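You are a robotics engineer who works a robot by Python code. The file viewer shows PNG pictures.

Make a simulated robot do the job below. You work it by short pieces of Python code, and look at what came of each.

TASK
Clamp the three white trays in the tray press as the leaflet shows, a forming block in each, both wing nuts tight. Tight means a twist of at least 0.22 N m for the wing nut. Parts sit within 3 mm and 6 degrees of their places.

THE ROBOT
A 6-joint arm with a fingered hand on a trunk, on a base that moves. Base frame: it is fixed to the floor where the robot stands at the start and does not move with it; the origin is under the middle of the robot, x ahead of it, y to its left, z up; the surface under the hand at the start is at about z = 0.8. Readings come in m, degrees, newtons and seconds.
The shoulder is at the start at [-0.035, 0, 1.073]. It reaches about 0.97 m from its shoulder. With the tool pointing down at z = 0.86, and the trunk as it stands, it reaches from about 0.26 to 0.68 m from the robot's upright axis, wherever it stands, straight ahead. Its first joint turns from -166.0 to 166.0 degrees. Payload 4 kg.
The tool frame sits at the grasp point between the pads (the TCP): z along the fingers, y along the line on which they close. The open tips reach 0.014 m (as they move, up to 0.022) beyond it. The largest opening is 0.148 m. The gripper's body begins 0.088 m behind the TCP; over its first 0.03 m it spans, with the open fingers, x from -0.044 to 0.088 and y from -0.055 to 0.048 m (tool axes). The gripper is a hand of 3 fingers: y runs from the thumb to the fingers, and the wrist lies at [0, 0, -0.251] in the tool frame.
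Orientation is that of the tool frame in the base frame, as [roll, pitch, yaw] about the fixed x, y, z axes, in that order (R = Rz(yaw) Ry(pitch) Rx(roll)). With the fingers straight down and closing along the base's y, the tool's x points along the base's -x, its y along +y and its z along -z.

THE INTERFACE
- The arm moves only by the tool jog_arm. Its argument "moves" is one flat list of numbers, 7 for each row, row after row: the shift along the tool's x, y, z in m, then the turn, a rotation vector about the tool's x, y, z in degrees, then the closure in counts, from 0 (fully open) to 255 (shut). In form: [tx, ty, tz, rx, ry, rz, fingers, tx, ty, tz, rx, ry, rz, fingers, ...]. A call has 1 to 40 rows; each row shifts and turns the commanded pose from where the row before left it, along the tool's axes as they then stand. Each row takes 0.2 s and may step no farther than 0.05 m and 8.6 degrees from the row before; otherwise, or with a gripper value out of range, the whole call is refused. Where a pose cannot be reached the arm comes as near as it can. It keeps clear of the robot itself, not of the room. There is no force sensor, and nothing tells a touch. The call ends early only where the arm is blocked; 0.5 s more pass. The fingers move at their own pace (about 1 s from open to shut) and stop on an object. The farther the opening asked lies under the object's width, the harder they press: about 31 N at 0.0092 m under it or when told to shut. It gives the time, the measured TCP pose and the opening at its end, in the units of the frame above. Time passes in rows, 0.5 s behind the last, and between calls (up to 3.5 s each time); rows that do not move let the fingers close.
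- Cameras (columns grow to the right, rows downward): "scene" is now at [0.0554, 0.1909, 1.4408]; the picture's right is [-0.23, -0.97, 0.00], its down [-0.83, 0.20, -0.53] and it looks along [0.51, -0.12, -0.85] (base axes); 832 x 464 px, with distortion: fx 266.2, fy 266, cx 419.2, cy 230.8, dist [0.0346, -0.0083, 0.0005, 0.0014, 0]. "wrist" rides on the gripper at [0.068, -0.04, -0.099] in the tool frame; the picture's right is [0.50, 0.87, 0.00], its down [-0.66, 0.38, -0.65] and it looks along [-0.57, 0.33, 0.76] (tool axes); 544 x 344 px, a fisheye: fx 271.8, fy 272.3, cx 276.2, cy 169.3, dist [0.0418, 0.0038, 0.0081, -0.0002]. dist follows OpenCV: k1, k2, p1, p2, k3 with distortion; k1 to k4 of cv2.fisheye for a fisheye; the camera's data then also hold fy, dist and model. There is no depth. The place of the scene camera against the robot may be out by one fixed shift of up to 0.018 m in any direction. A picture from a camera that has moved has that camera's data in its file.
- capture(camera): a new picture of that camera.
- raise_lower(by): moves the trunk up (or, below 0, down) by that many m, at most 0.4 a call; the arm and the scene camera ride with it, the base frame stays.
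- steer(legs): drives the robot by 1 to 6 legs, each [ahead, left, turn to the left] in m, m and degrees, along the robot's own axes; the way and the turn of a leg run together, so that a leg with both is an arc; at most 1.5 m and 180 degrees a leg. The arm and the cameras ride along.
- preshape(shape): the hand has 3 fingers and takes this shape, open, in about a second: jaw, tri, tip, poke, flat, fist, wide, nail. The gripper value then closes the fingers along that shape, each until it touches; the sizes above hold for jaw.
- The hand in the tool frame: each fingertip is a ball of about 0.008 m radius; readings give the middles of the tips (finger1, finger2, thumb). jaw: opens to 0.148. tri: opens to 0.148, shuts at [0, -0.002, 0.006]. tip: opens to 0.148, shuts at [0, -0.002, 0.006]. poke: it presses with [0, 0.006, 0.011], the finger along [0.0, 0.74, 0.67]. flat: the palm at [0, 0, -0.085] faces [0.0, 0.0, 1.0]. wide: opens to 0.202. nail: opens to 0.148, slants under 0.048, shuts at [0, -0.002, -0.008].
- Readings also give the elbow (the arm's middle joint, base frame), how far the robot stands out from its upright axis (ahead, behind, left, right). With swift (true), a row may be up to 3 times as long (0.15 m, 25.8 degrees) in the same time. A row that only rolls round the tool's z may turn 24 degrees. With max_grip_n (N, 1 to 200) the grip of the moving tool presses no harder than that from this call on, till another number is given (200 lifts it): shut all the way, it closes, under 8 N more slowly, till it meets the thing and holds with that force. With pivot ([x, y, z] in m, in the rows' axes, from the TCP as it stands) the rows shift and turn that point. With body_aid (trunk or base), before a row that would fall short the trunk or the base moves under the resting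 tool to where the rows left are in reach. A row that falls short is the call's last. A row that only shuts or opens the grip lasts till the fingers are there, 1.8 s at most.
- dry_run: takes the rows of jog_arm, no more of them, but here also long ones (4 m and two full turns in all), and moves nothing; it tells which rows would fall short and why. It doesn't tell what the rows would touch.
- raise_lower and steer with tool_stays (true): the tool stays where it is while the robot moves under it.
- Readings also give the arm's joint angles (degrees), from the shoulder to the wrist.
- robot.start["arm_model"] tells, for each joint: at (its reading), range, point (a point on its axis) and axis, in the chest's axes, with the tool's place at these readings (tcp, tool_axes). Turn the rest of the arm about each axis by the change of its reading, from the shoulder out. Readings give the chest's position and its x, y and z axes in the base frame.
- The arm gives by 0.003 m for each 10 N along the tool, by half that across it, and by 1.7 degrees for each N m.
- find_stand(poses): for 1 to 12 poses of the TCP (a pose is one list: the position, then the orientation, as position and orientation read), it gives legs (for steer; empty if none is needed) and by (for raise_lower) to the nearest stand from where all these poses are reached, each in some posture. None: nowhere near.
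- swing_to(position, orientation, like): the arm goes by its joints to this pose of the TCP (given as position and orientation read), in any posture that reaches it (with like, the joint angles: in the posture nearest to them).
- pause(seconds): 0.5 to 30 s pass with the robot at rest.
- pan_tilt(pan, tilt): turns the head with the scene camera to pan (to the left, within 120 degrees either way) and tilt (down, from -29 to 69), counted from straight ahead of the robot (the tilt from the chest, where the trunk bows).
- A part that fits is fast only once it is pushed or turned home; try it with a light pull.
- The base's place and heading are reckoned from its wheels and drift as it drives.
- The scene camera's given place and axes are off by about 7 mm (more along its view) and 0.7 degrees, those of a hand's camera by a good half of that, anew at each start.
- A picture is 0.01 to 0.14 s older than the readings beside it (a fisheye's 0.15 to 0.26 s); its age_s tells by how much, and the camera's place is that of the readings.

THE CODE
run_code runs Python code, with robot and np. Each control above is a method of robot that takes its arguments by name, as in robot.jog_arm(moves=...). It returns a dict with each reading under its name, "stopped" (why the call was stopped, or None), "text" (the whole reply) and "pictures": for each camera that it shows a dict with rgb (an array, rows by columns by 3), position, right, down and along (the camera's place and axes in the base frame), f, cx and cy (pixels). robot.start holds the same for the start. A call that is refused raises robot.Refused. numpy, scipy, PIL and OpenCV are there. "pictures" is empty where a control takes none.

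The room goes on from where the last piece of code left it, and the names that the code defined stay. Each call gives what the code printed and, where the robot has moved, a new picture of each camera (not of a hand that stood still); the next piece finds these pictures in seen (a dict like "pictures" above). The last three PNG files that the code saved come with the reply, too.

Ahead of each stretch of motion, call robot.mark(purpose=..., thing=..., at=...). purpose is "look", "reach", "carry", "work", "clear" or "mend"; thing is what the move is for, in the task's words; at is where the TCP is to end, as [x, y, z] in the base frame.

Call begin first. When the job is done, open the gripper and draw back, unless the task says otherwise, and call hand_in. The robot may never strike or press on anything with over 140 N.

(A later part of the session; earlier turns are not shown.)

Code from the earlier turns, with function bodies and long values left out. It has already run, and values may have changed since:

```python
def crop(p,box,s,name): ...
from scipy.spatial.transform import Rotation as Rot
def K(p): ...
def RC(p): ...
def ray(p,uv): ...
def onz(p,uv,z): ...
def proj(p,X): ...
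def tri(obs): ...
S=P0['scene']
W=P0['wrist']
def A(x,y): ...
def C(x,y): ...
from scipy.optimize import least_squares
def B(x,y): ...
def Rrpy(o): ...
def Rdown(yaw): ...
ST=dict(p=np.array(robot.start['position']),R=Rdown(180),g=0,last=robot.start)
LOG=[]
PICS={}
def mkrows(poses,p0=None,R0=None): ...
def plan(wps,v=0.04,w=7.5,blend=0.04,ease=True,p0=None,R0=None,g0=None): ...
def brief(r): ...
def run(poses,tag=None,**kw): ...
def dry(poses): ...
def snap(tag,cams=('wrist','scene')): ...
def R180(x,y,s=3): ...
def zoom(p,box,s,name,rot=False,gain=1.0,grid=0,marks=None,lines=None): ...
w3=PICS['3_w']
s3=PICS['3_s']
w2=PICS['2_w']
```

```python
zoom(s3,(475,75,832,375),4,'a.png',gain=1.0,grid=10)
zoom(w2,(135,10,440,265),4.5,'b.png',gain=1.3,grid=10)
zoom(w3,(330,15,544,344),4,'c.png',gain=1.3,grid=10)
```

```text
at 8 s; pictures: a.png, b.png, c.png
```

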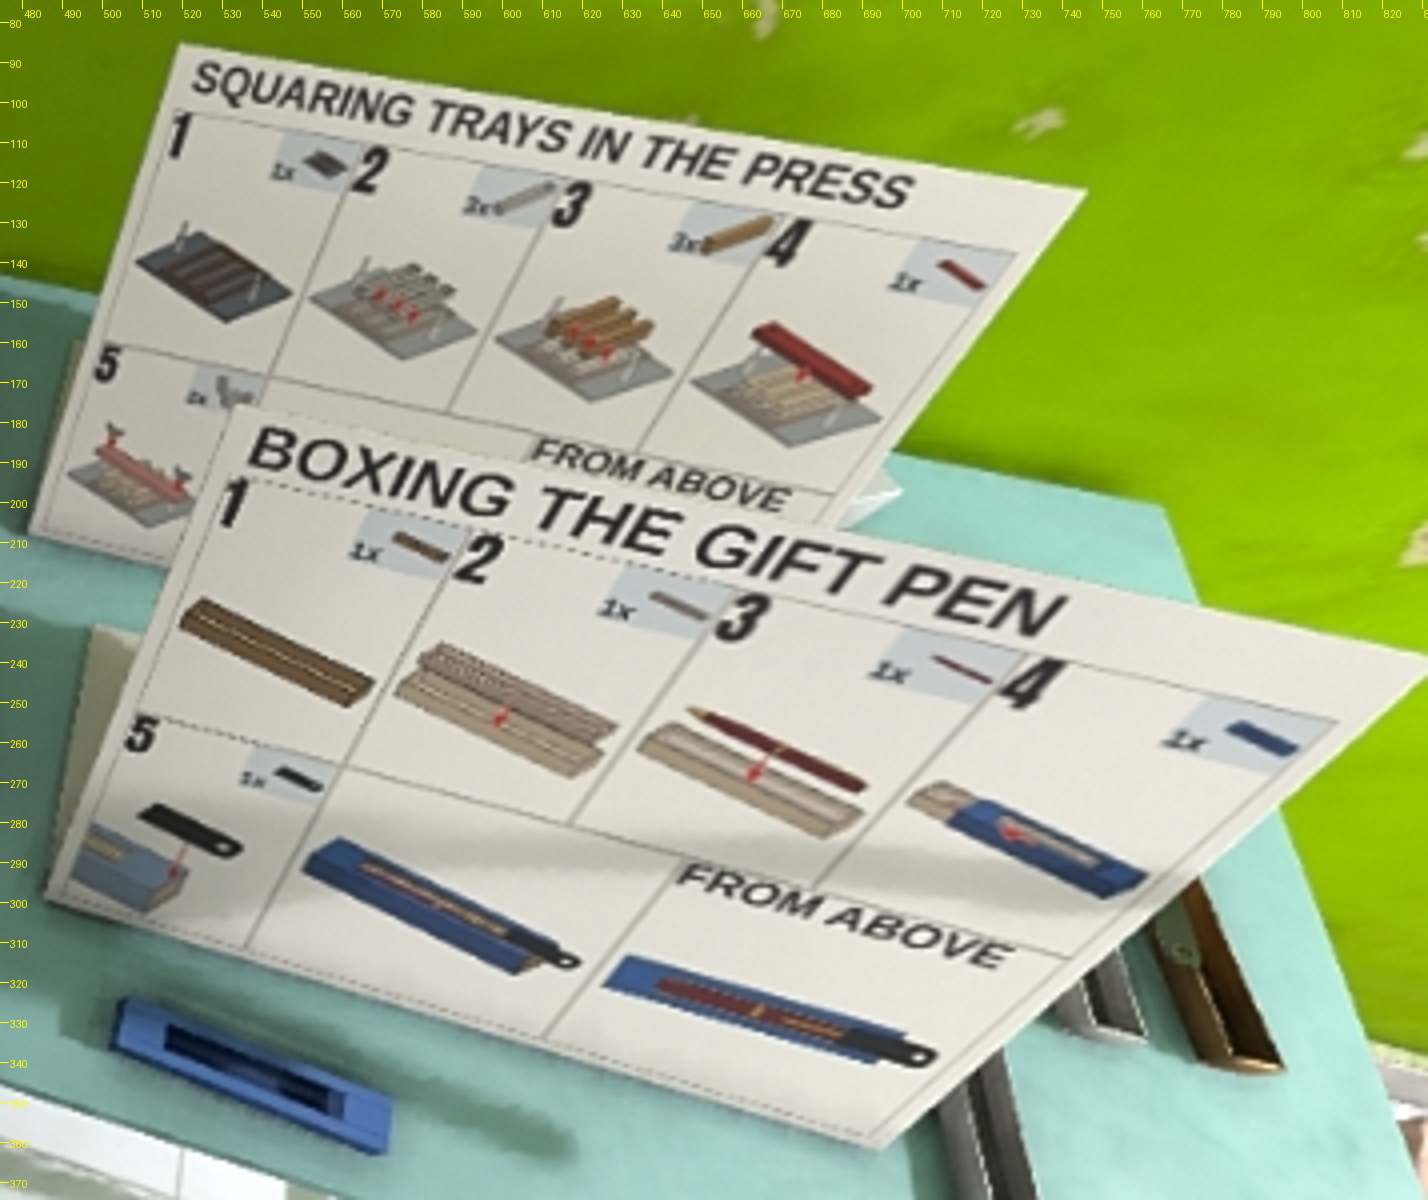

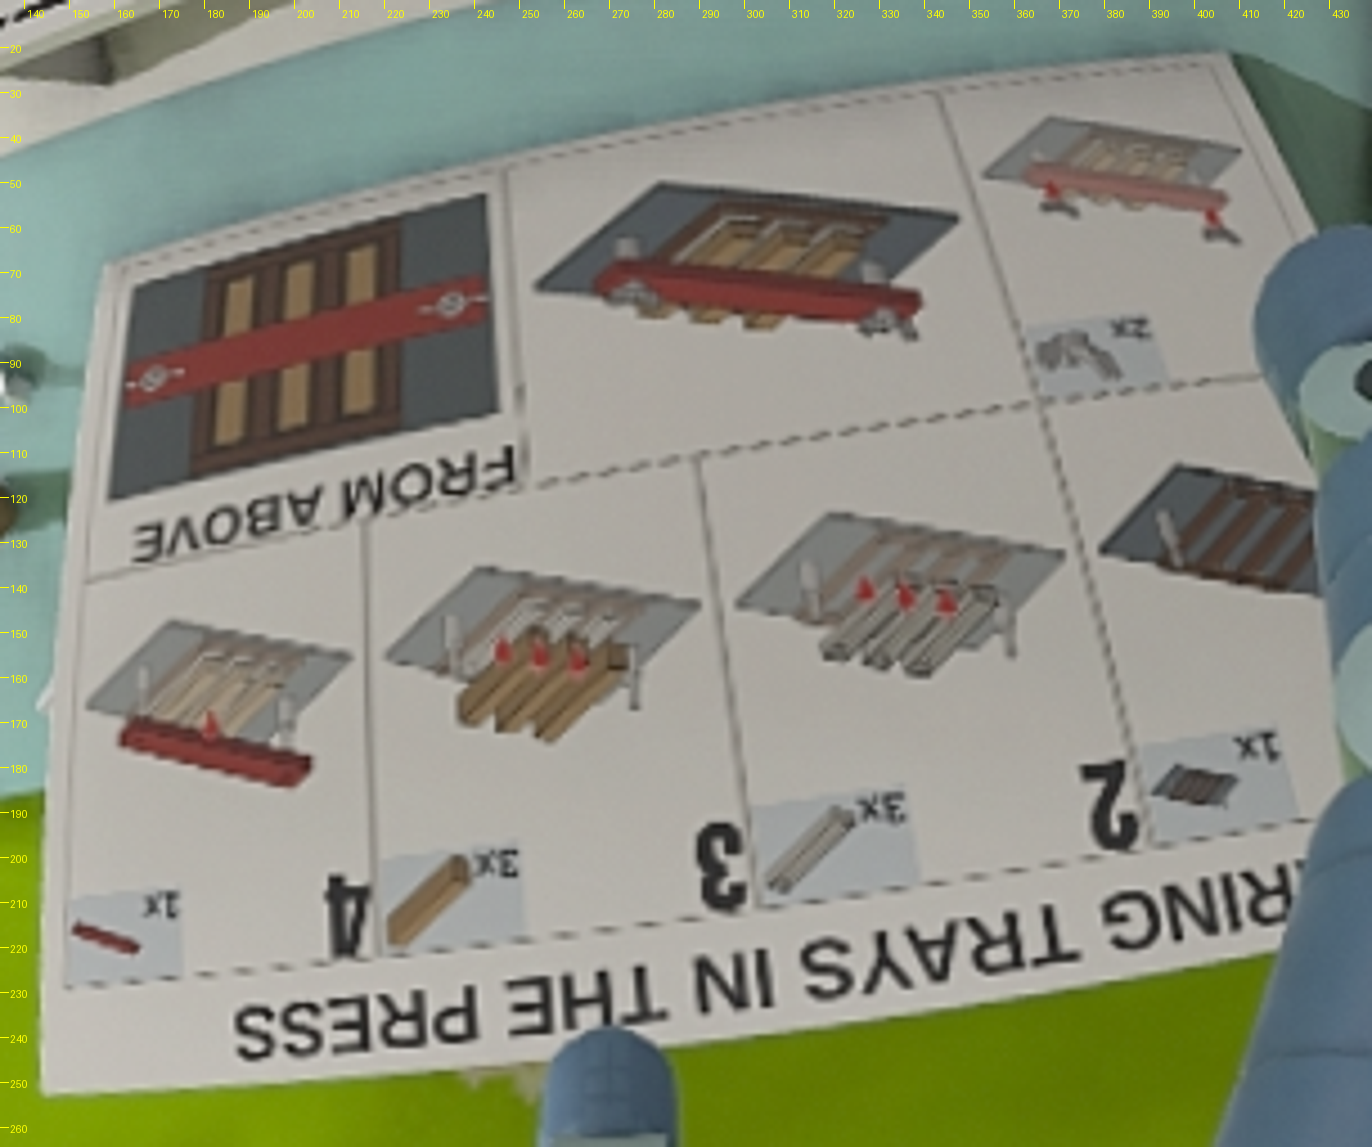

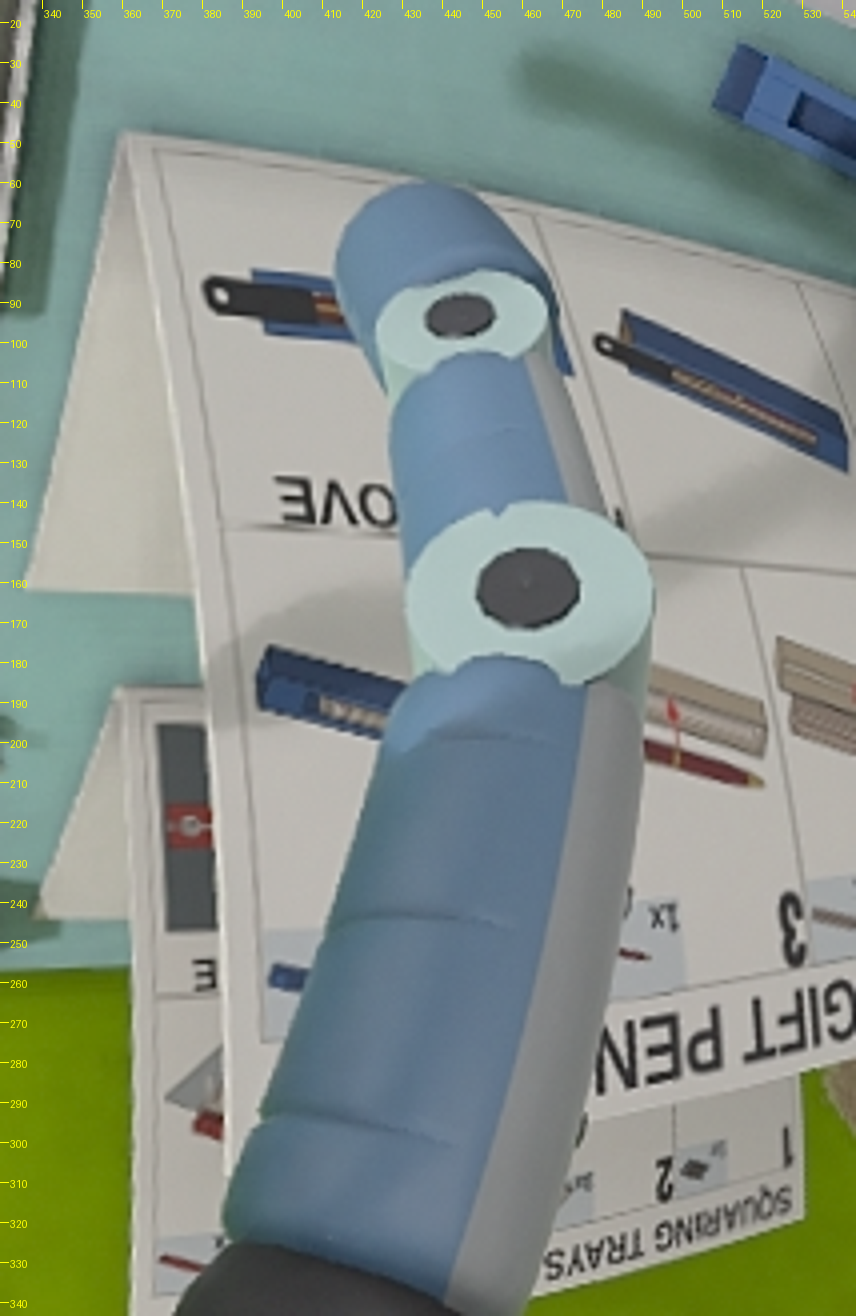

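```python
OBS={}
def add(pic,box,s,**pts):
    for n,(x,y) in pts.items(): OBS.setdefault(n,{})[pic]=(box[0]+x/s-.5,box[1]+y/s-.5)
add('0_s',(200,160),5.5,hF=(617,170),hN=(720,469),nut1=(507,517),sR=(642,779),sL=(58,994),band=(893,603),l2BL=(861,324),pFR=(714,628),pNR=(798,1011),pFL=(103,837),pNL=(95,1291),b1tr=(567,402),b1tl=(521,409),b1br=(586,427))
add('2_s',(85,225),4.6,hF=(438,518),hN=(638,780),nut1=(376,972),band=(872,824),l2BL=(763,551),l2TL=(305,67),l1BL=(1153,817),l1TL=(722,312),pFR=(680,961),b1tr=(422,794),b1tl=(369,840),b1br=(463,810))
add('3_s',(305,125),6,hF=(928,232),hN=(860,559),nut1=(660,488),sR=(656,791),sL=(167,654),band=(937,778),pFR=(775,707),pNR=(651,1077),pFL=(238,556),pNL=(66,905),b1tr=(768,415),b1tl=(728,407),b1br=(768,449))
add('3_s',(475,75),4,l2TL=(180,42),l2TR=(1088,190),l2BL=(27,535),l1BL=(45,900),l1BR=(876,1149),l1TL=(233,403),tFR=(1162,507),ph1=(916,1055),ph2=(567,961))
add('3_s',(690,270),7,tabh=(566,298),brN=(745,511),t2N=(505,457))
add('0_w',(235,10),5,hN=(296,682),hF=(129,1040),nut1=(521,785),sR=(717,413),band=(256,381),pFR=(452,512),pNR=(727,32),b1tr=(378,866),b1tl=(427,881),b1br=(374,820))
add('0_w',(0,0),2.5,l2BL=(597,390),l2TL=(492,818),l1BL=(645,20))
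add('2_w',(385,0),8,l2BL=(188,173),b1tr=(818,122),b1tl=(894,127),b1br=(738,98))
add('2_w',(135,10),4.5,l2TR=(42,1095),l2BR=(103,264),pn=(153,378))
add('2_w',(90,10),6,st1=(183,242),nut2=(252,509))
add('3_w',(330,15),4,l1BR=(120,131),l2BR=(115,687),l2TL=(804,1219),st1=(25,590),ph1=(219,294),ph2=(604,345),pn=(190,825))
add('3_w',(200,90),8,nut2=(969,877),tabh=(471,443),brN=(114,175),t2N=(464,162))
add('3_w',(190,220),8,tFR=(139,273))
add('0_s',(350,50),5,l2TR=(672,100),l1BR=(1018,940),tFR=(902,295))
OBS['tFR']['2_w']=R180(1322,455)
# hub centroids
def blob(p,uv,r,thr):
    g=p['rgb'].astype(float).mean(2);u,v=uv;yy,xx=np.mgrid[0:g.shape[0],0:g.shape[1]]
    m=((xx-u)/r[0])**2+((yy-v)/r[1])**2<1;wt=np.clip((thr[1]-g)/(thr[1]-thr[0]),0,1)*m
    return np.array([(wt*xx).sum(),(wt*yy).sum()])/wt.sum()
HUB=[(blob(w3,(91.5,93.5),(11,8),(70,110)),blob(w3,(444.5,93),(11,8),(70,130))),(blob(w3,(461.3,161),(16,13),(70,130)),blob(w3,(74,160),(16,13),(60,90)))]
print(HUB)
zoom(w3,(40,50,140,200),6,'a.png',gain=1.3,grid=10,marks=[HUB[0][0],HUB[1][1]])
zoom(w3,(240,225,300,344),8,'b.png',gain=1.3,grid=10)
# nominal mount from the pictures
for k in ('0_w','2_w','3_w'):
    p=PICS[k]
    if 'tcp' not in p: p['tcp']=np.array(robot.start['position']);p['ori']=np.array(robot.start['orientation'])
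    Rt=Rrpy(p['ori']);print(Rt.inv().apply(p['position']-p['tcp']),(Rt.inv().as_matrix()@RC(p)).T.ravel())
```

```text
[(array([91.1575, 93.8867]), array([444.5618,  93.5386])), (array([461.55 , 161.709]), array([ 74.1131, 159.3572]))]
[ 0.0704 -0.0394 -0.0996] [ 0.5018  0.865  -0.0014 -0.6542  0.3785 -0.6547 -0.5658  0.3294  0.7559]
[ 0.0699 -0.0407 -0.0967] [ 0.5     0.866   0.003  -0.6532  0.3793 -0.6553 -0.5686  0.3258  0.7553]
[ 0.0702 -0.0402 -0.0983] [ 0.4997  0.8661 -0.0035 -0.6566  0.3762 -0.6538 -0.565   0.329   0.7566]
at 8 s; pictures: a.png, b.png
```

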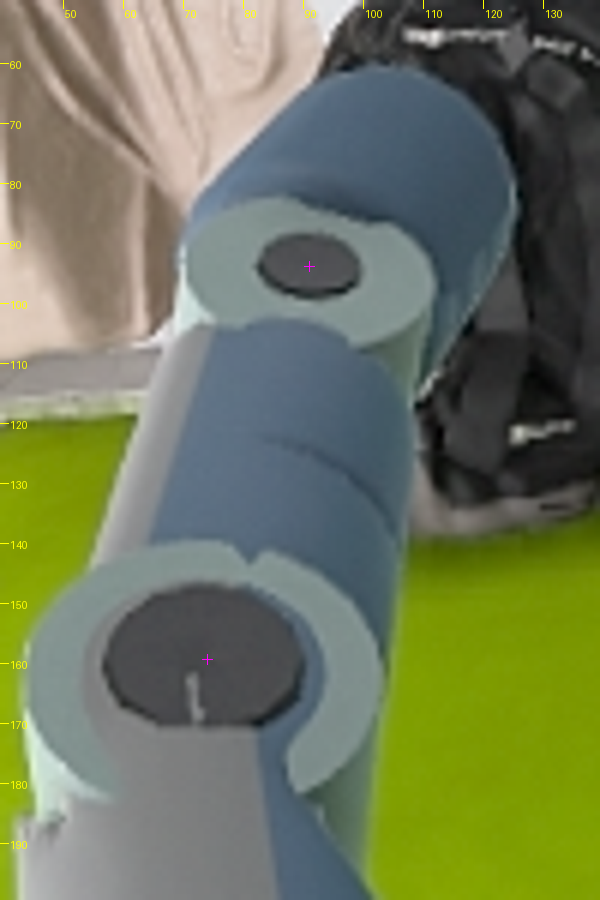

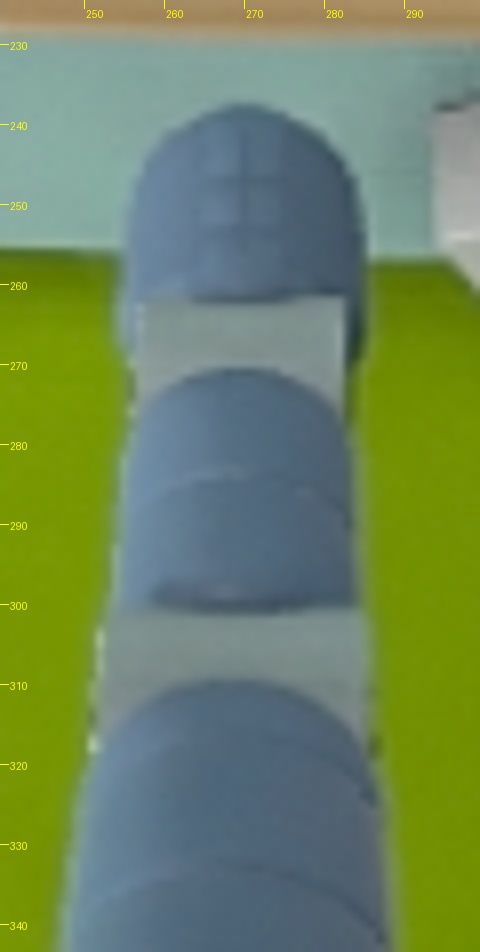

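```python
r=robot.capture(camera='wrist');print(r['text']);print({k:v for k,v in r.items() if k not in('pictures','text')})
print({k:v for k,v in r['pictures']['wrist'].items() if k!='rgb'})
print({k:v for k,v in w3.items() if k!='rgb'})
print({k:v for k,v in seen['wrist'].items() if k!='rgb'})
print({k:v for k,v in w2.items() if k!='rgb'})
am=robot.start['arm_model']
def fk(q,r):
    T=np.eye(4)
    for i in range(7):
        a=np.array(am['axis'][i]);
        if np.linalg.norm(a)<.5: continue
        a=a/np.linalg.norm(a);Rm=Rot.from_rotvec(a*np.radians(q[i]-am['at'][i])).as_matrix();pt=np.array(am['point'][i])
        M=np.eye(4);M[:3,:3]=Rm;M[:3,3]=pt-Rm@pt;T=T@M
    Cc=np.array(r['chest axes']).T;c=np.array(r['chest position'])
    return c+Cc@(T[:3,:3]@np.array(am['tcp'])+T[:3,3]), Cc@T[:3,:3]@np.array(am['tool_axes']).T
for t,r in [('s',robot.start)]+LOG:
    p,Rm=fk(r['joint angles'],r);print(t,p,r['position'],Rot.from_matrix(Rm).as_euler('xyz',degrees=True),r['orientation'])
```

```text
taken
{'stopped': None, 'taken': ''}
{'position': array([ 0.2502, -0.3739,  1.1485]), 'right': array([-0.1716,  0.9851,  0.002 ]), 'down': array([0.7463, 0.1287, 0.6531]), 'along': array([ 0.6432,  0.1136, -0.7572]), 'f': 271.8, 'cx': 276.2, 'cy': 169.3, 'fy': 272.3, 'dist': array([ 0.0418,  0.0038,  0.0081, -0.0002]), 'model': 'fisheye', 'age_s': 0.191}
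{'position': array([ 0.2502, -0.3739,  1.1485]), 'right': array([-0.1716,  0.9851,  0.002 ]), 'down': array([0.7463, 0.1287, 0.6531]), 'along': array([ 0.6432,  0.1136, -0.7572]), 'f': 271.8, 'cx': 276.2, 'cy': 169.3, 'fy': 272.3, 'dist': array([ 0.0418,  0.0038,  0.0081, -0.0002]), 'model': 'fisheye', 'age_s': 0.191, 'tcp': array([ 0.3299, -0.3604,  1.0501]), 'ori': array([-179.9,    0. ,  159.9]), 'tips': [[0.0702, 0.0416, 0.0062], [-0.0697, 0.0413, 0.0065], [0.0003, -0.0825, 0.0062]]}
{'position': array([ 0.2502, -0.3739,  1.1485]), 'right': array([-0.1716,  0.9851,  0.002 ]), 'down': array([0.7463, 0.1287, 0.6531]), 'along': array([ 0.6432,  0.1136, -0.7572]), 'f': 271.8, 'cx': 276.2, 'cy': 169.3, 'fy': 272.3, 'dist': array([ 0.0418,  0.0038,  0.0081, -0.0002]), 'model': 'fisheye', 'age_s': 0.191}
{'position': array([0.4294, 0.0463, 1.2368]), 'right': array([ 0.0854,  0.9963, -0.0013]), 'down': array([ 0.7546, -0.0639,  0.653 ]), 'along': array([ 0.6506, -0.0566, -0.7573]), 'f': 271.8, 'cx': 276.2, 'cy': 169.3, 'fy': 272.3, 'dist': array([ 0.0418,  0.0038,  0.0081, -0.0002]), 'model': 'fisheye', 'age_s': 0.199, 'tcp': array([0.5097, 0.0399, 1.1399]), 'ori': array([-180. ,   -0.2,  145.1]), 'tips': [[0.0702, 0.0416, 0.0062], [-0.0697, 0.0413, 0.0065], [0.0003, -0.0825, 0.0062]]}
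s [0.2801 0.201  1.091 ] [0.2806, 0.2015, 1.0899] [-179.9516   -0.0164 -179.9152] [-179.9, 0.1, 180.0]
look1 [0.5092 0.0398 1.1399] [0.5097, 0.0399, 1.1399] [-179.9372   -0.0651  145.1314] [-180.0, -0.2, 145.1]
toTray1 [ 0.329  -0.3604  1.051 ] [0.3299, -0.3604, 1.0501] [-179.8991    0.0547  159.9526] [-179.9, 0.0, 159.9]
at 8 s; pictures: none, as the robot has not moved
```

```python
M0p=np.array([0.070,-0.0402,-0.0985]);_r=np.array([0.5,0.866,0]);_a=np.array([-0.5665,0.327,0.756]);_a/=np.linalg.norm(_a);_r-=_a*(_r@_a);_r/=np.linalg.norm(_r);M0R=np.array([_r,np.cross(_a,_r),_a]).T
PICS['0_w']['cmd']=(np.array([0.2806,0.2015,1.0899]),Rdown(180));PICS['2_w']['cmd']=(np.array([0.51,0.04,1.14]),Rdown(145));PICS['3_w']['cmd']=(np.array([0.33,-0.36,1.05]),Rdown(160))
def toolpose(p,a=0.5):
    pc,Rc=p['cmd'];Rm=Rrpy(p['ori']);d=(Rm*Rc.inv()).as_rotvec()
    return pc+(p['tcp']-pc)*a, Rot.from_rotvec(d*a)*Rc
def mount(x): return M0p+x[:3], M0R@Rot.from_rotvec(x[3:6]).as_matrix()
def mk(p,pos,Rm):
    q=dict(p);q['position']=pos;q['right'],q['down'],q['along']=Rm.T;return q
CAL=dict(w=np.zeros(6),s=np.zeros(6))
def cam(k,xw=None,xs=None,dx=None):
    p=PICS[k] if isinstance(k,str) else k
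    if p['model']=='fisheye':
        mp,mR=mount(CAL['w'] if xw is None else xw);tp,tR=toolpose(p)
        if dx is None: dx=p.get('dx')
        if dx is not None: tp=tp+dx[:3];tR=Rot.from_rotvec(dx[3:])*tR
        return mk(p,tp+tR.apply(mp),tR.as_matrix()@mR)
    x=CAL['s'] if xs is None else xs;Rm=RC(p)@Rot.from_rotvec(x[3:6]).as_matrix();pos=p['position']+x[:3]
    if dx is None: dx=p.get('dx')
    if dx is not None: pos=pos+dx[:3];Rm=Rot.from_rotvec(dx[3:]).as_matrix()@Rm
    return mk(p,pos,Rm)
def toolcam(xw=None):
    mp,mR=mount(CAL['w'] if xw is None else xw);return mk(PICS['0_w'],mp,mR)
NS=np.array([0.5,0.8660254,0]);MIR=np.eye(3)-2*np.outer(NS,NS)
def symres(xw):
    c=toolcam(xw);o=c['position'];res=[]
    a,b=HUB[0];da=ray(c,a)[0];db=MIR@ray(c,b)[0];ob=MIR@o
    # mirrored rays must meet at about the finger's distance
    for uvA,uvB,dist in ((HUB[0][0],HUB[0][1],0.112),):
        Xa=o+da*dist; t=(Xa-ob)@db; e=Xa-(ob+db*t); res+=list(e/0.0005)
    for uv,dist in (((269.8,245),0.19),((269.6,263),0.18),((268.8,302),0.165),((267.5,335),0.155)):
        X=o+ray(c,uv)[0]*dist;res.append((X@NS)/0.0005)
    return res
def ba(OBS,sig=0.6,verbose=True):
    names=[n for n in OBS if len(OBS[n])>1];pics=sorted({k for n in names for k in OBS[n]})
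    X0=np.array([tri([(cam(k),uv) for k,uv in OBS[n].items()])[0] for n in names])
    idx={k:[(i,OBS[n][k]) for i,n in enumerate(names) if k in OBS[n]] for k in pics}
    npic=len(pics)
    def f(x,full=False):
        xw=x[:6];xs=x[6:12];D=x[12:12+6*npic].reshape(-1,6);X=x[12+6*npic:].reshape(-1,3);res=[];per={}
        for j,k in enumerate(pics):
            c=cam(k,xw,xs,D[j]);ii=[i for i,_ in idx[k]];e=proj(c,X[ii]).reshape(-1,2)-np.array([u for _,u in idx[k]]);res+=list(e.ravel()/sig);per[k]=dict(zip([names[i] for i in ii],e))
            if k.endswith('w'): res+=list(D[j,:3]/0.0004)+list(D[j,3:]/np.radians(0.08))
            else: res+=list(D[j,:3]/0.002)+list(D[j,3:]/np.radians(0.2))
        res+=list(xw[:3]/0.003)+list(xw[3:]/np.radians(0.4))+list(xs[:3]/0.012)+list(xs[3:]/np.radians(0.6))+symres(xw)
        return per if full else np.array(res)
    x0=np.r_[CAL['w'],CAL['s'],np.zeros(6*npic),X0.ravel()]
    s=least_squares(f,x0,loss='soft_l1',x_scale=0.001)
    x=s.x;cov=np.linalg.inv(s.jac.T@s.jac);sd=np.sqrt(np.diag(cov))
    CAL['w']=x[:6];CAL['s']=x[6:12]
    for j,k in enumerate(pics): PICS[k]['dx']=x[12+6*j:18+6*j]
    print('wrist mm',x[:3]*1000,'+-',sd[:3]*1000,'deg',np.degrees(x[3:6]),'+-',np.degrees(sd[3:6]))
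    print('scene mm',x[6:9]*1000,'+-',sd[6:9]*1000,'deg',np.degrees(x[9:12]))
    per=f(x,True);print('sym',np.round(symres(x[:6]),1))
    for k in pics:
        e=np.array(list(per[k].values()));print(k,'rms',np.sqrt((e**2).mean()).round(2),{n:np.round(v,1).tolist() for n,v in per[k].items() if np.abs(v).max()>1.2})
    X=dict(zip(names,x[12+6*npic:].reshape(-1,3)))
    if verbose:
        for n in names: print(n,X[n])
    return X
LM=ba(OBS)
```

```text
wrist mm [ 2.4534  2.8354 -0.5255] +- [2.4572 1.4477 3.0409] deg [-0.2677  0.0737 -0.1908] +- [0.2229 0.1739 0.099 ]
scene mm [ -4.0201  -9.3756 -13.7111] +- [3.5535 3.0627 4.3092] deg [-0.2627  0.0654  0.1238]
sym [ 0.2 -0.   0.2 -0.3  0.   0.1 -0.6]
0_s rms 0.9 {'l2TR': [0.1, -4.8], 'tFR': [0.3, 1.3]}
0_w rms 0.23 {}
2_s rms 0.23 {}
2_w rms 0.36 {}
3_s rms 0.31 {}
3_w rms 0.18 {}
hF [0.6343 0.3713 0.8101]
hN [0.4339 0.3297 0.8096]
nut1 [0.432  0.4284 0.8082]
sR [0.2658 0.3513 0.871 ]
sL [0.2376 0.5506 0.8726]
band [0.3444 0.2588 0.8117]
l2BL [0.5089 0.2573 0.8008]
pFR [0.3508 0.3358 0.8103]
pNR [0.1837 0.3156 0.8031]
pFL [0.329  0.6016 0.7842]
pNL [0.1445 0.5447 0.8378]
b1tr [0.4803 0.3947 0.8255]
b1tl [0.4781 0.4153 0.8251]
b1br [0.4812 0.3947 0.7979]
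l2TL [0.654  0.2754 1.068 ]
l1BL [0.2655 0.1675 0.8037]
l1TL [0.4174 0.1886 1.0635]
l2TR [ 0.6955 -0.1382  1.075 ]
l1BR [ 0.3207 -0.2499  0.8061]
tFR [ 0.8468 -0.4379  0.8053]
ph1 [ 0.3486 -0.2239  0.8621]
ph2 [ 0.327  -0.0741  0.8595]
tabh [ 0.4679 -0.3568  0.8501]
brN [ 0.4418 -0.4248  0.8206]
t2N [ 0.43   -0.3648  0.8204]
l2BR [ 0.5575 -0.1646  0.807 ]
pn [ 0.5835 -0.13    0.864 ]
st1 [ 0.5107 -0.2246  0.807 ]
nut2 [ 0.5941 -0.2274  0.8148]
at 8 s; pictures: none, as the robot has not moved
```

```python
del OBS['l2TR']['0_s']
T=dict(t1=[0.335,-0.30,0.815,180,0,190],t2=[0.495,-0.347,0.815,180,0,188],t3=[0.61,-0.362,0.815,180,0,100],b3=[0.66,-0.31,0.825,180,0,100],n2=[0.594,-0.227,0.815,180,0,180],
 b1=[0.545,0.41,0.825,180,0,190],b2=[0.69,0.46,0.825,180,0,100],bar=[0.534,0.35,0.815,180,0,190],n1=[0.432,0.428,0.815,180,0,180],pr=[0.252,0.451,0.82,180,0,188],sL=[0.238,0.55,0.86,180,0,188],over=[0.4,0.0,1.15,180,0,180])
for n,p in T.items():
    r=robot.find_stand(poses=[p]);print(n,r['text'].replace('\n',' | '))
print(robot.find_stand(poses=list(T.values()))['text'])
print(robot.find_stand(poses=[v for k,v in T.items() if k!='b2'])['text'])
```

```text
t1 legs: [] | by: 0.0
t2 legs: [[0.075, 0.0, 0.0]] | by: 0.0
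t3 legs: [[0.15, -0.075, 0.0]] | by: -0.1
b3 legs: [[0.15, -0.15, 0.0]] | by: -0.1
n2 legs: [[0.075, -0.075, 0.0]] | by: 0.0
b1 legs: [[0.075, 0.15, 0.0]] | by: 0.0
b2 legs: [[0.075, 0.375, 0.0]] | by: -0.1
bar legs: [[0.075, 0.075, 0.0]] | by: 0.0
n1 legs: [[0.075, 0.0, 0.0]] | by: 0.0
pr legs: [] | by: 0.0
sL legs: [[0.0, 0.075, 0.0]] | by: 0.0
over legs: [] | by: 0.0
legs: None
by: None
legs: [[0.15, 0.0, 0.0], [0.0, 0.0, 15.0]]
by: -0.1
at 8 s; pictures: scene, wrist
```

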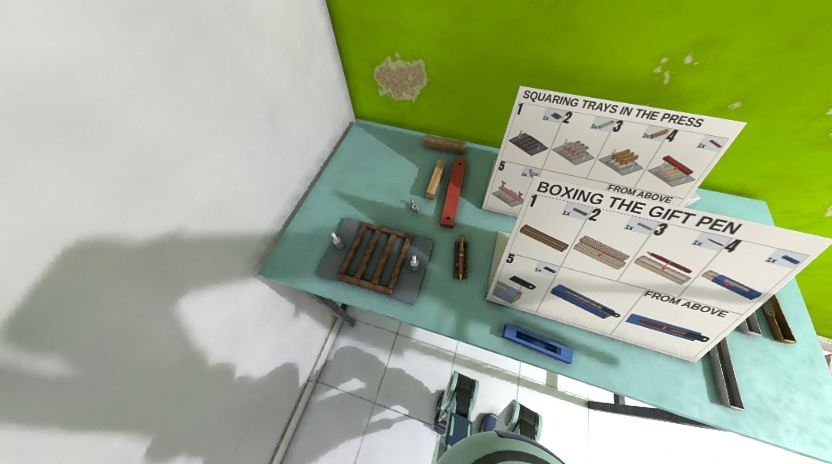

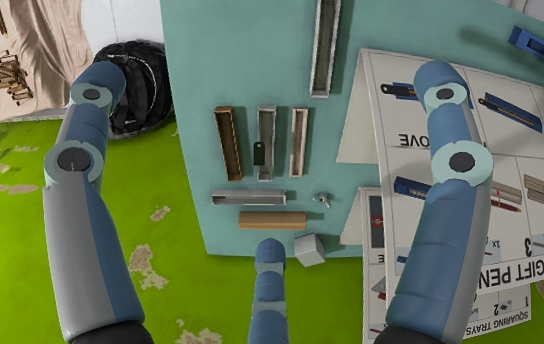

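```python
c3=cam('3_s');c0=cam('0_s');c2=cam('2_s')
print('table edge',onz(c3,[(258,274),(440,332),(600,388),(800,452)],0.803))
for z in (0.7,0.8,0.9): print(z,onz(c3,[(440,462),(470,439),(500,432),(530,437),(565,462)],z))
for z in (0.7,0.8,0.9): print(z,onz(c0,[(447,462),(455,410),(480,382),(515,369),(560,377)],z))
for z in (0.7,0.8,0.9): print(z,onz(c2,[(451,462),(462,435),(485,413)],z))
print('wheels',onz(c3,[(465,372),(535,412)],0.12),'legs',onz(c3,[(588,405),(350,322)],0.03))
zoom(PICS['0_s'],(400,250,832,464),3,'a.png',gain=1.2,grid=20)
zoom(PICS['2_s'],(380,200,700,464),4,'b.png',gain=1.2,grid=20)
zoom(PICS['3_s'],(270,280,720,464),3,'c.png',gain=1.2,grid=20)
def goto_dry(p,R):
    rows=mkrows([(np.array(p),R,0)]);return robot.dry_run(moves=rows[0])['text']
for n,p in T.items(): print(n,goto_dry(p[:3],Rdown(p[5])).replace('\n',' | ')[:330])
```

```text
table edge [[ 0.0933  0.6902  0.803 ]
 [ 0.154   0.236   0.803 ]
 [ 0.1921 -0.0877  0.803 ]
 [ 0.2392 -0.4155  0.803 ]]
0.7 [[-0.0599  0.1411  0.7   ]
 [ 0.0013  0.0971  0.7   ]
 [ 0.0399  0.0426  0.7   ]
 [ 0.059  -0.0172  0.7   ]
 [ 0.0494 -0.0904  0.7   ]]
0.8 [[-0.0453  0.1542  0.8   ]
 [ 0.0074  0.1163  0.8   ]
 [ 0.0407  0.0693  0.8   ]
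 [ 0.0572  0.0178  0.8   ]
 [ 0.0489 -0.0452  0.8   ]]
0.9 [[-0.0308  0.1673  0.9   ]
 [ 0.0135  0.1355  0.9   ]
 [ 0.0415  0.0961  0.9   ]
 [ 0.0553  0.0528  0.9   ]
 [ 0.0483 -0.0001  0.9   ]]
0.7 [[-0.0707  0.1516  0.7   ]
 [ 0.0087  0.1087  0.7   ]
 [ 0.0468  0.0349  0.7   ]
 [ 0.0533 -0.0565  0.7   ]
 [ 0.0145 -0.1524  0.7   ]]
0.8 [[-0.054   0.1556  0.8   ]
 [ 0.0145  0.1186  0.8   ]
 [ 0.0473  0.055   0.8   ]
 [ 0.0529 -0.0239  0.8   ]
 [ 0.0195 -0.1066  0.8   ]]
0.9 [[-0.0373  0.1597  0.9   ]
 [ 0.0203  0.1286  0.9   ]
 [ 0.0478  0.0751  0.9   ]
 [ 0.0526  0.0088  0.9   ]
 [ 0.0244 -0.0607  0.9   ]]
0.7 [[ 0.0423  0.0462  0.7   ]
 [ 0.0563 -0.0048  0.7   ]
 [ 0.0472 -0.0755  0.7   ]]
0.8 [[ 0.0426  0.0578  0.8   ]
 [ 0.0547  0.0136  0.8   ]
 [ 0.0468 -0.0476  0.8   ]]
0.9 [[ 0.0428  0.0693  0.9   ]
 [ 0.0531  0.0319  0.9   ]
 [ 0.0464 -0.0198  0.9   ]]
wheels [[ 0.1699  0.0779  0.12  ]
 [ 0.1569 -0.2211  0.12  ]] legs [[ 0.2871 -0.4516  0.03  ]
 [ 0.1445  0.6646  0.03  ]]
t1 every row is in reach | fingertips at the last pose, as now bent (base frame): [[0.259, -0.272, 0.809], [0.398, -0.247, 0.809], [0.35, -0.381, 0.809]]
t2 every row is in reach | fingertips at the last pose, as now bent (base frame): [[0.42, -0.316, 0.809], [0.56, -0.297, 0.809], [0.507, -0.428, 0.809]]
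t3 would fall short: row 1 (row 1: the arm is stretched; short by 0.023 m and 4.0 degrees; no clear posture reaches the last pose from here; it does with the base 0.1 m ahead and 0.0 to the left; it does with the tool turned by [5.0, -30.0, 0.0] degrees about the base axes; with body_aid the robot looks for a place from which the r
b3 would fall short: row 1 (row 1: the arm is stretched; short by 0.054 m and 8.0 degrees; no clear posture reaches the last pose from here; it does with the base 0.1 m ahead and 0.0 to the left; it does with the tool turned by [5.0, -30.0, 0.0] degrees about the base axes; with body_aid the robot looks for a place from which the r
n2 every row is in reach | fingertips at the last pose, as now bent (base frame): [[0.524, -0.186, 0.809], [0.666, -0.186, 0.809], [0.595, -0.309, 0.809]]
b1 every row is in reach | fingertips at the last pose, as now bent (base frame): [[0.468, 0.438, 0.819], [0.608, 0.463, 0.819], [0.559, 0.329, 0.819]]
b2 would fall short: row 1 (row 1: the arm is stretched; short by 0.175 m and 11.0 degrees; no clear posture reaches the last pose from here; it does with the base 0.141 m ahead and 0.141 to the left; with body_aid the robot looks for a place from which the rows are in reach) | fingertips at the last pose, as now bent (base frame):
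bar every row is in reach | fingertips at the last pose, as now bent (base frame): [[0.457, 0.378, 0.809], [0.597, 0.403, 0.809], [0.549, 0.269, 0.809]]
n1 every row is in reach | fingertips at the last pose, as now bent (base frame): [[0.361, 0.469, 0.809], [0.503, 0.469, 0.809], [0.432, 0.346, 0.809]]
pr every row is in reach | fingertips at the last pose, as now bent (base frame): [[0.176, 0.481, 0.814], [0.317, 0.501, 0.814], [0.264, 0.37, 0.814]]
sL every row is in reach | fingertips at the last pose, as now bent (base frame): [[0.162, 0.58, 0.854], [0.303, 0.6, 0.854], [0.25, 0.469, 0.854]]
over every row is in reach | fingertips at the last pose, as now bent (base frame): [[0.329, 0.041, 1.144], [0.471, 0.041, 1.144], [0.401, -0.082, 1.144]]
at 8 s; pictures: scene, wrist, a.png, b.png, c.png
```

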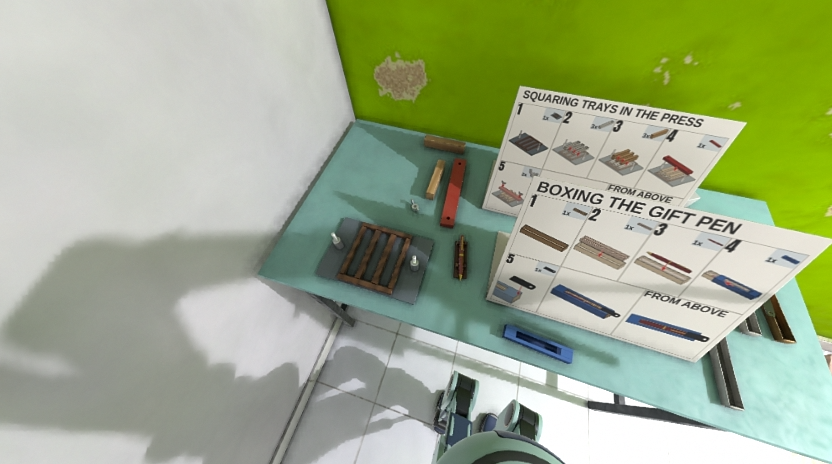

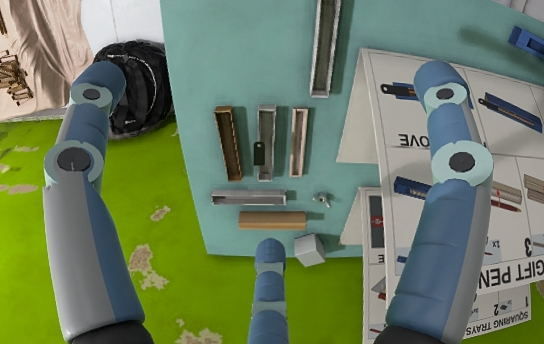

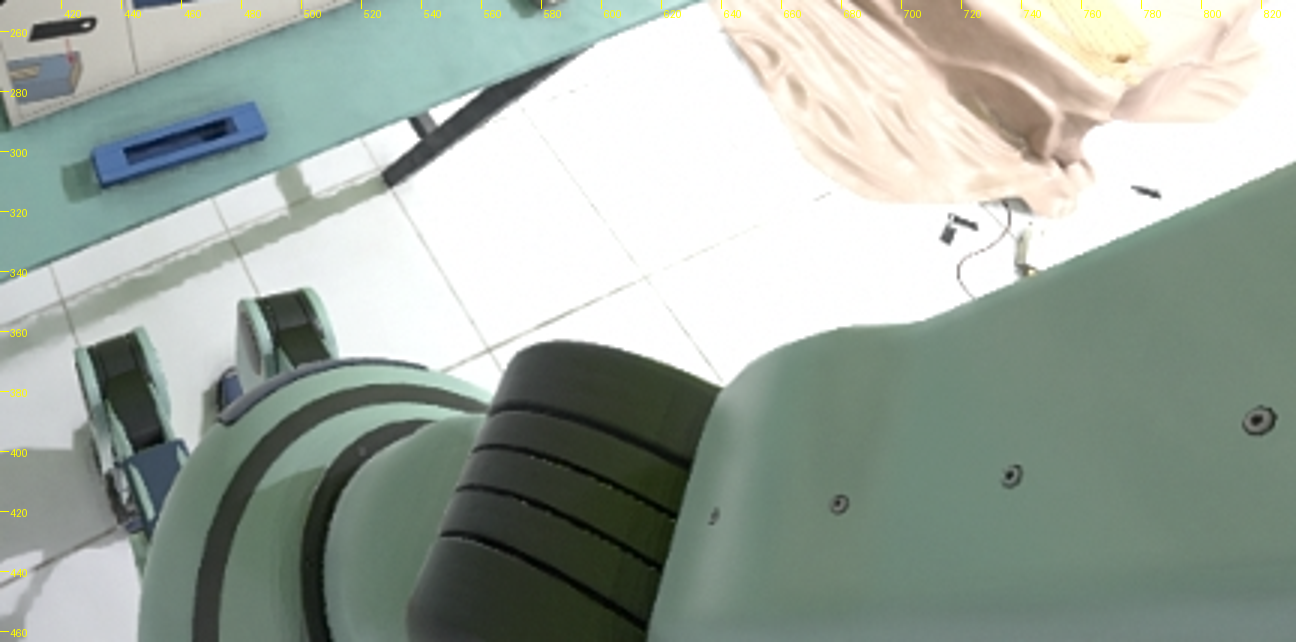

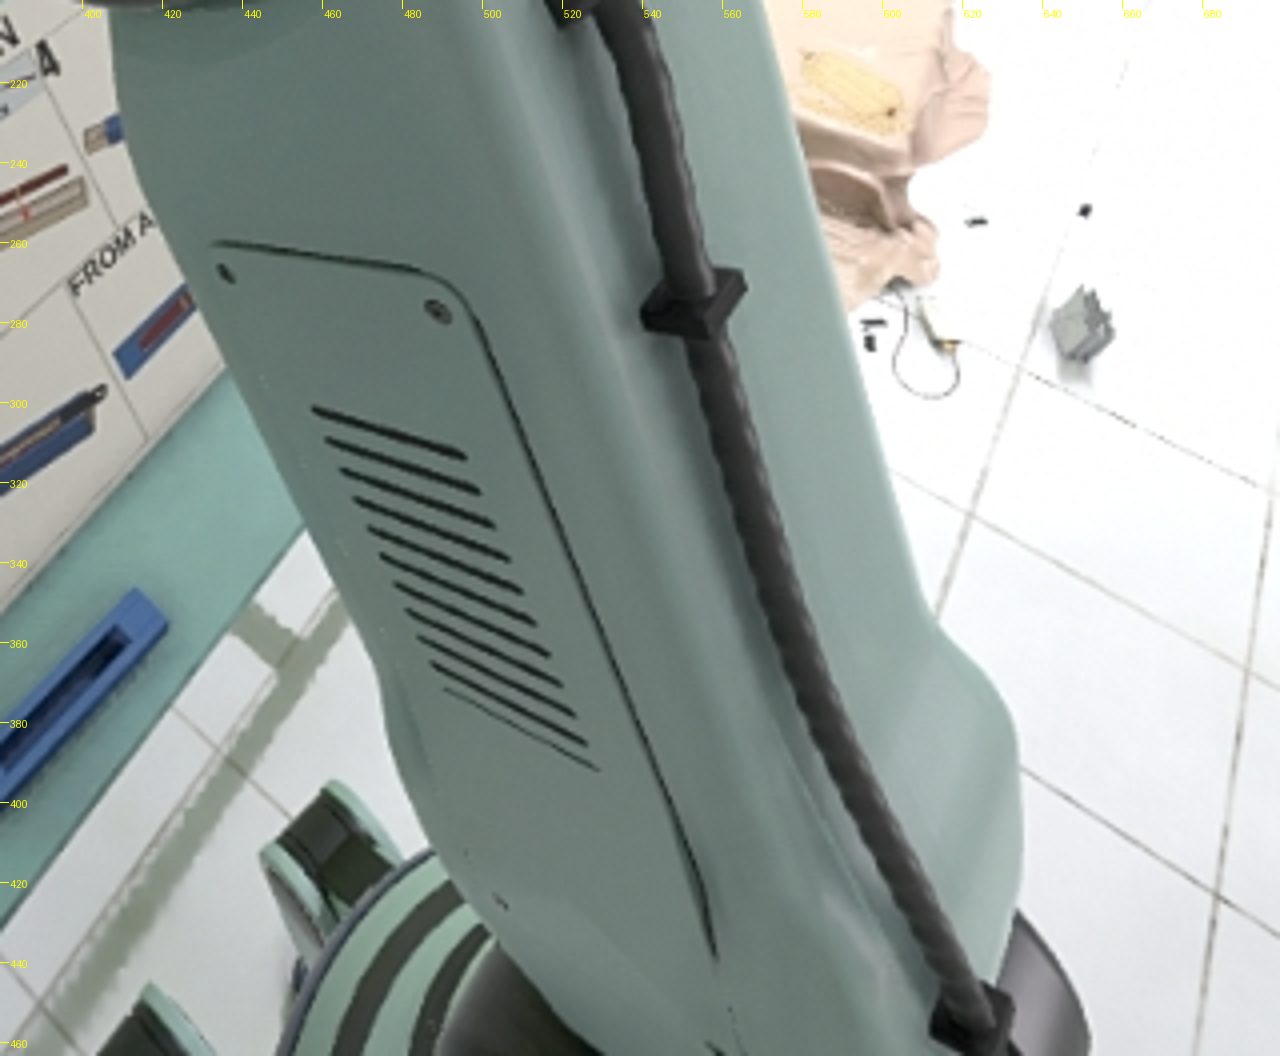

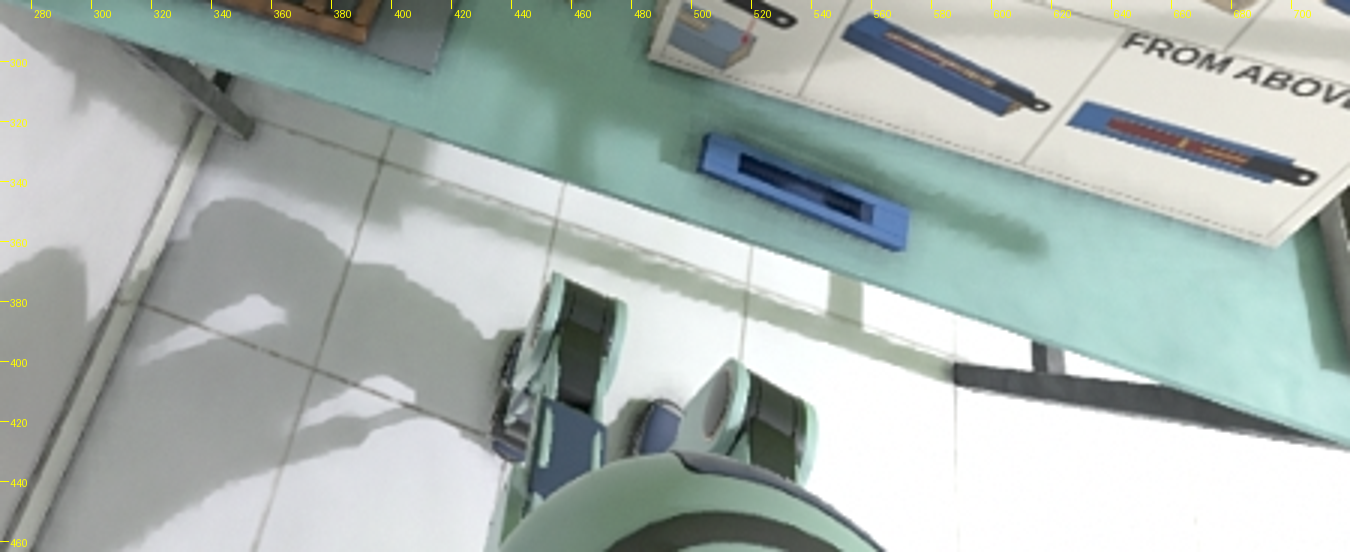

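```python
robot.mark(purpose='reach',thing='white tray',at=[0.33,-0.36,1.05])
r=robot.steer(legs=[[0.075,0,0]],tool_stays=True)
print(r['text']);ST['last']=r
def snap(tag,cams=('wrist','scene')):
    out={}
    for c in cams:
        p=robot.capture(camera=c)['pictures'][c];L=ST['last']
        p['tcp']=np.array(L['position']);p['ori']=np.array(L['orientation']);p['tips']=np.array(L['fingertips']);p['cmd']=(ST['p'].copy(),ST['R']);p['g']=ST['g'];out[c]=p;PICS[tag+'_'+c[0]]=p
    return out
def resync(r):
    ST['p']=np.array(r['position']);ST['R']=Rrpy(r['orientation']);ST['last']=r
resync(r);o=snap('4')
```

```text
clock: 10.4
position: [0.3284, -0.3597, 1.0501]
orientation: [-180.0, 0.0, 159.8]
opening: 0.1478
shape: jaw
fingertips: [[0.0702, 0.0416, 0.0062], [-0.0697, 0.0413, 0.0065], [0.0003, -0.0825, 0.0062]]
joint angles: [55.7, 9.7, 0.0, 101.4, 9.0, 63.7, -129.1]
elbow: [0.1589, -0.0857, 1.4199]
trunk travel left (down, up): [-0.225, 0.092]
robot x, y, heading: [0.0703, 0.0003, 0.1]
stands out: [0.345, 0.302, 0.374, 0.449]
chest position: [0.0097, -0.0004, 1.0777]
chest axes: [[0.9857, -0.0003, -0.1686], [0.0003, 1.0, -0.0001], [0.1686, 0.0, 0.9857]]
head pan, tilt: [24.9, 59.9]
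at 10 s; pictures: scene, wrist
```

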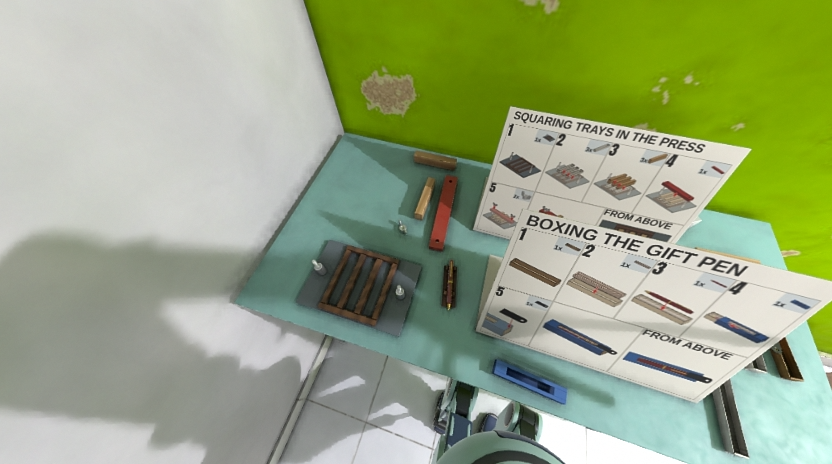

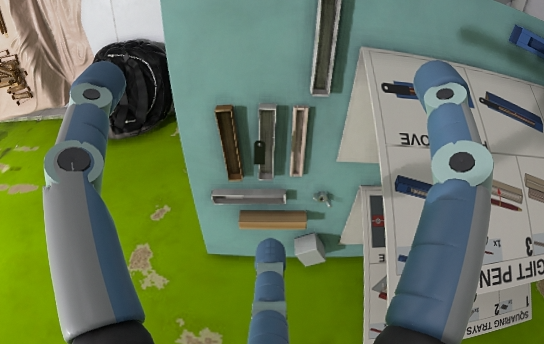

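```python
c=cam('3_w')
E=onz(c,[(309.8,96.5),(328.2,97.3),(316.8,0),(341,0)],0.821);print(E)
far=(E[0]+E[1])/2;d=far-(E[2]+E[3])/2;yaw1=np.degrees(np.arctan2(d[1],d[0]));print(far,yaw1)
d/=np.linalg.norm(d);cen=far-d*0.067;print(cen)
robot.mark(purpose='reach',thing='white tray',at=[float(cen[0]),float(cen[1]),0.82])
tgt=cen-d*0.018;tgt[2]=0.915
pl=plan([((0.32,-0.335,0.99),Rdown(178),150),(tgt,Rdown(180+yaw1),150)],v=0.03,w=6)
r=run(pl,'aboveT1');o=snap('5')
zoom(o['wrist'],(0,0,544,344),3,'a.png',gain=1.2,grid=20)
```

```text
[[ 0.3976 -0.2994  0.821 ]
 [ 0.3937 -0.2748  0.821 ]
 [ 0.2746 -0.3202  0.821 ]
 [ 0.268  -0.2931  0.821 ]]
[ 0.3957 -0.2871  0.821 ] 8.917351984702142
[ 0.3295 -0.2975  0.821 ]
t 12.3 stop None pos [0.3132, -0.3005, 0.9147] ori [179.8, -0.3, -171.0] open 0.064 q [49.8, 13.4, 0.0, 121.7, 11.5, 39.5, -157.4]
   err mm [ 1.5 -0.2 -0.3] deg [0.2 0.3 0.1] tips [[0.032, 0.0179, 0.0056], [-0.0326, 0.0181, 0.0045], [0.0004, -0.0427, 0.0066]] base [0.0702, 0.0004, 0.1] chest [0.0095, -0.0004, 1.0777]
at 12 s; pictures: scene, wrist, a.png
```

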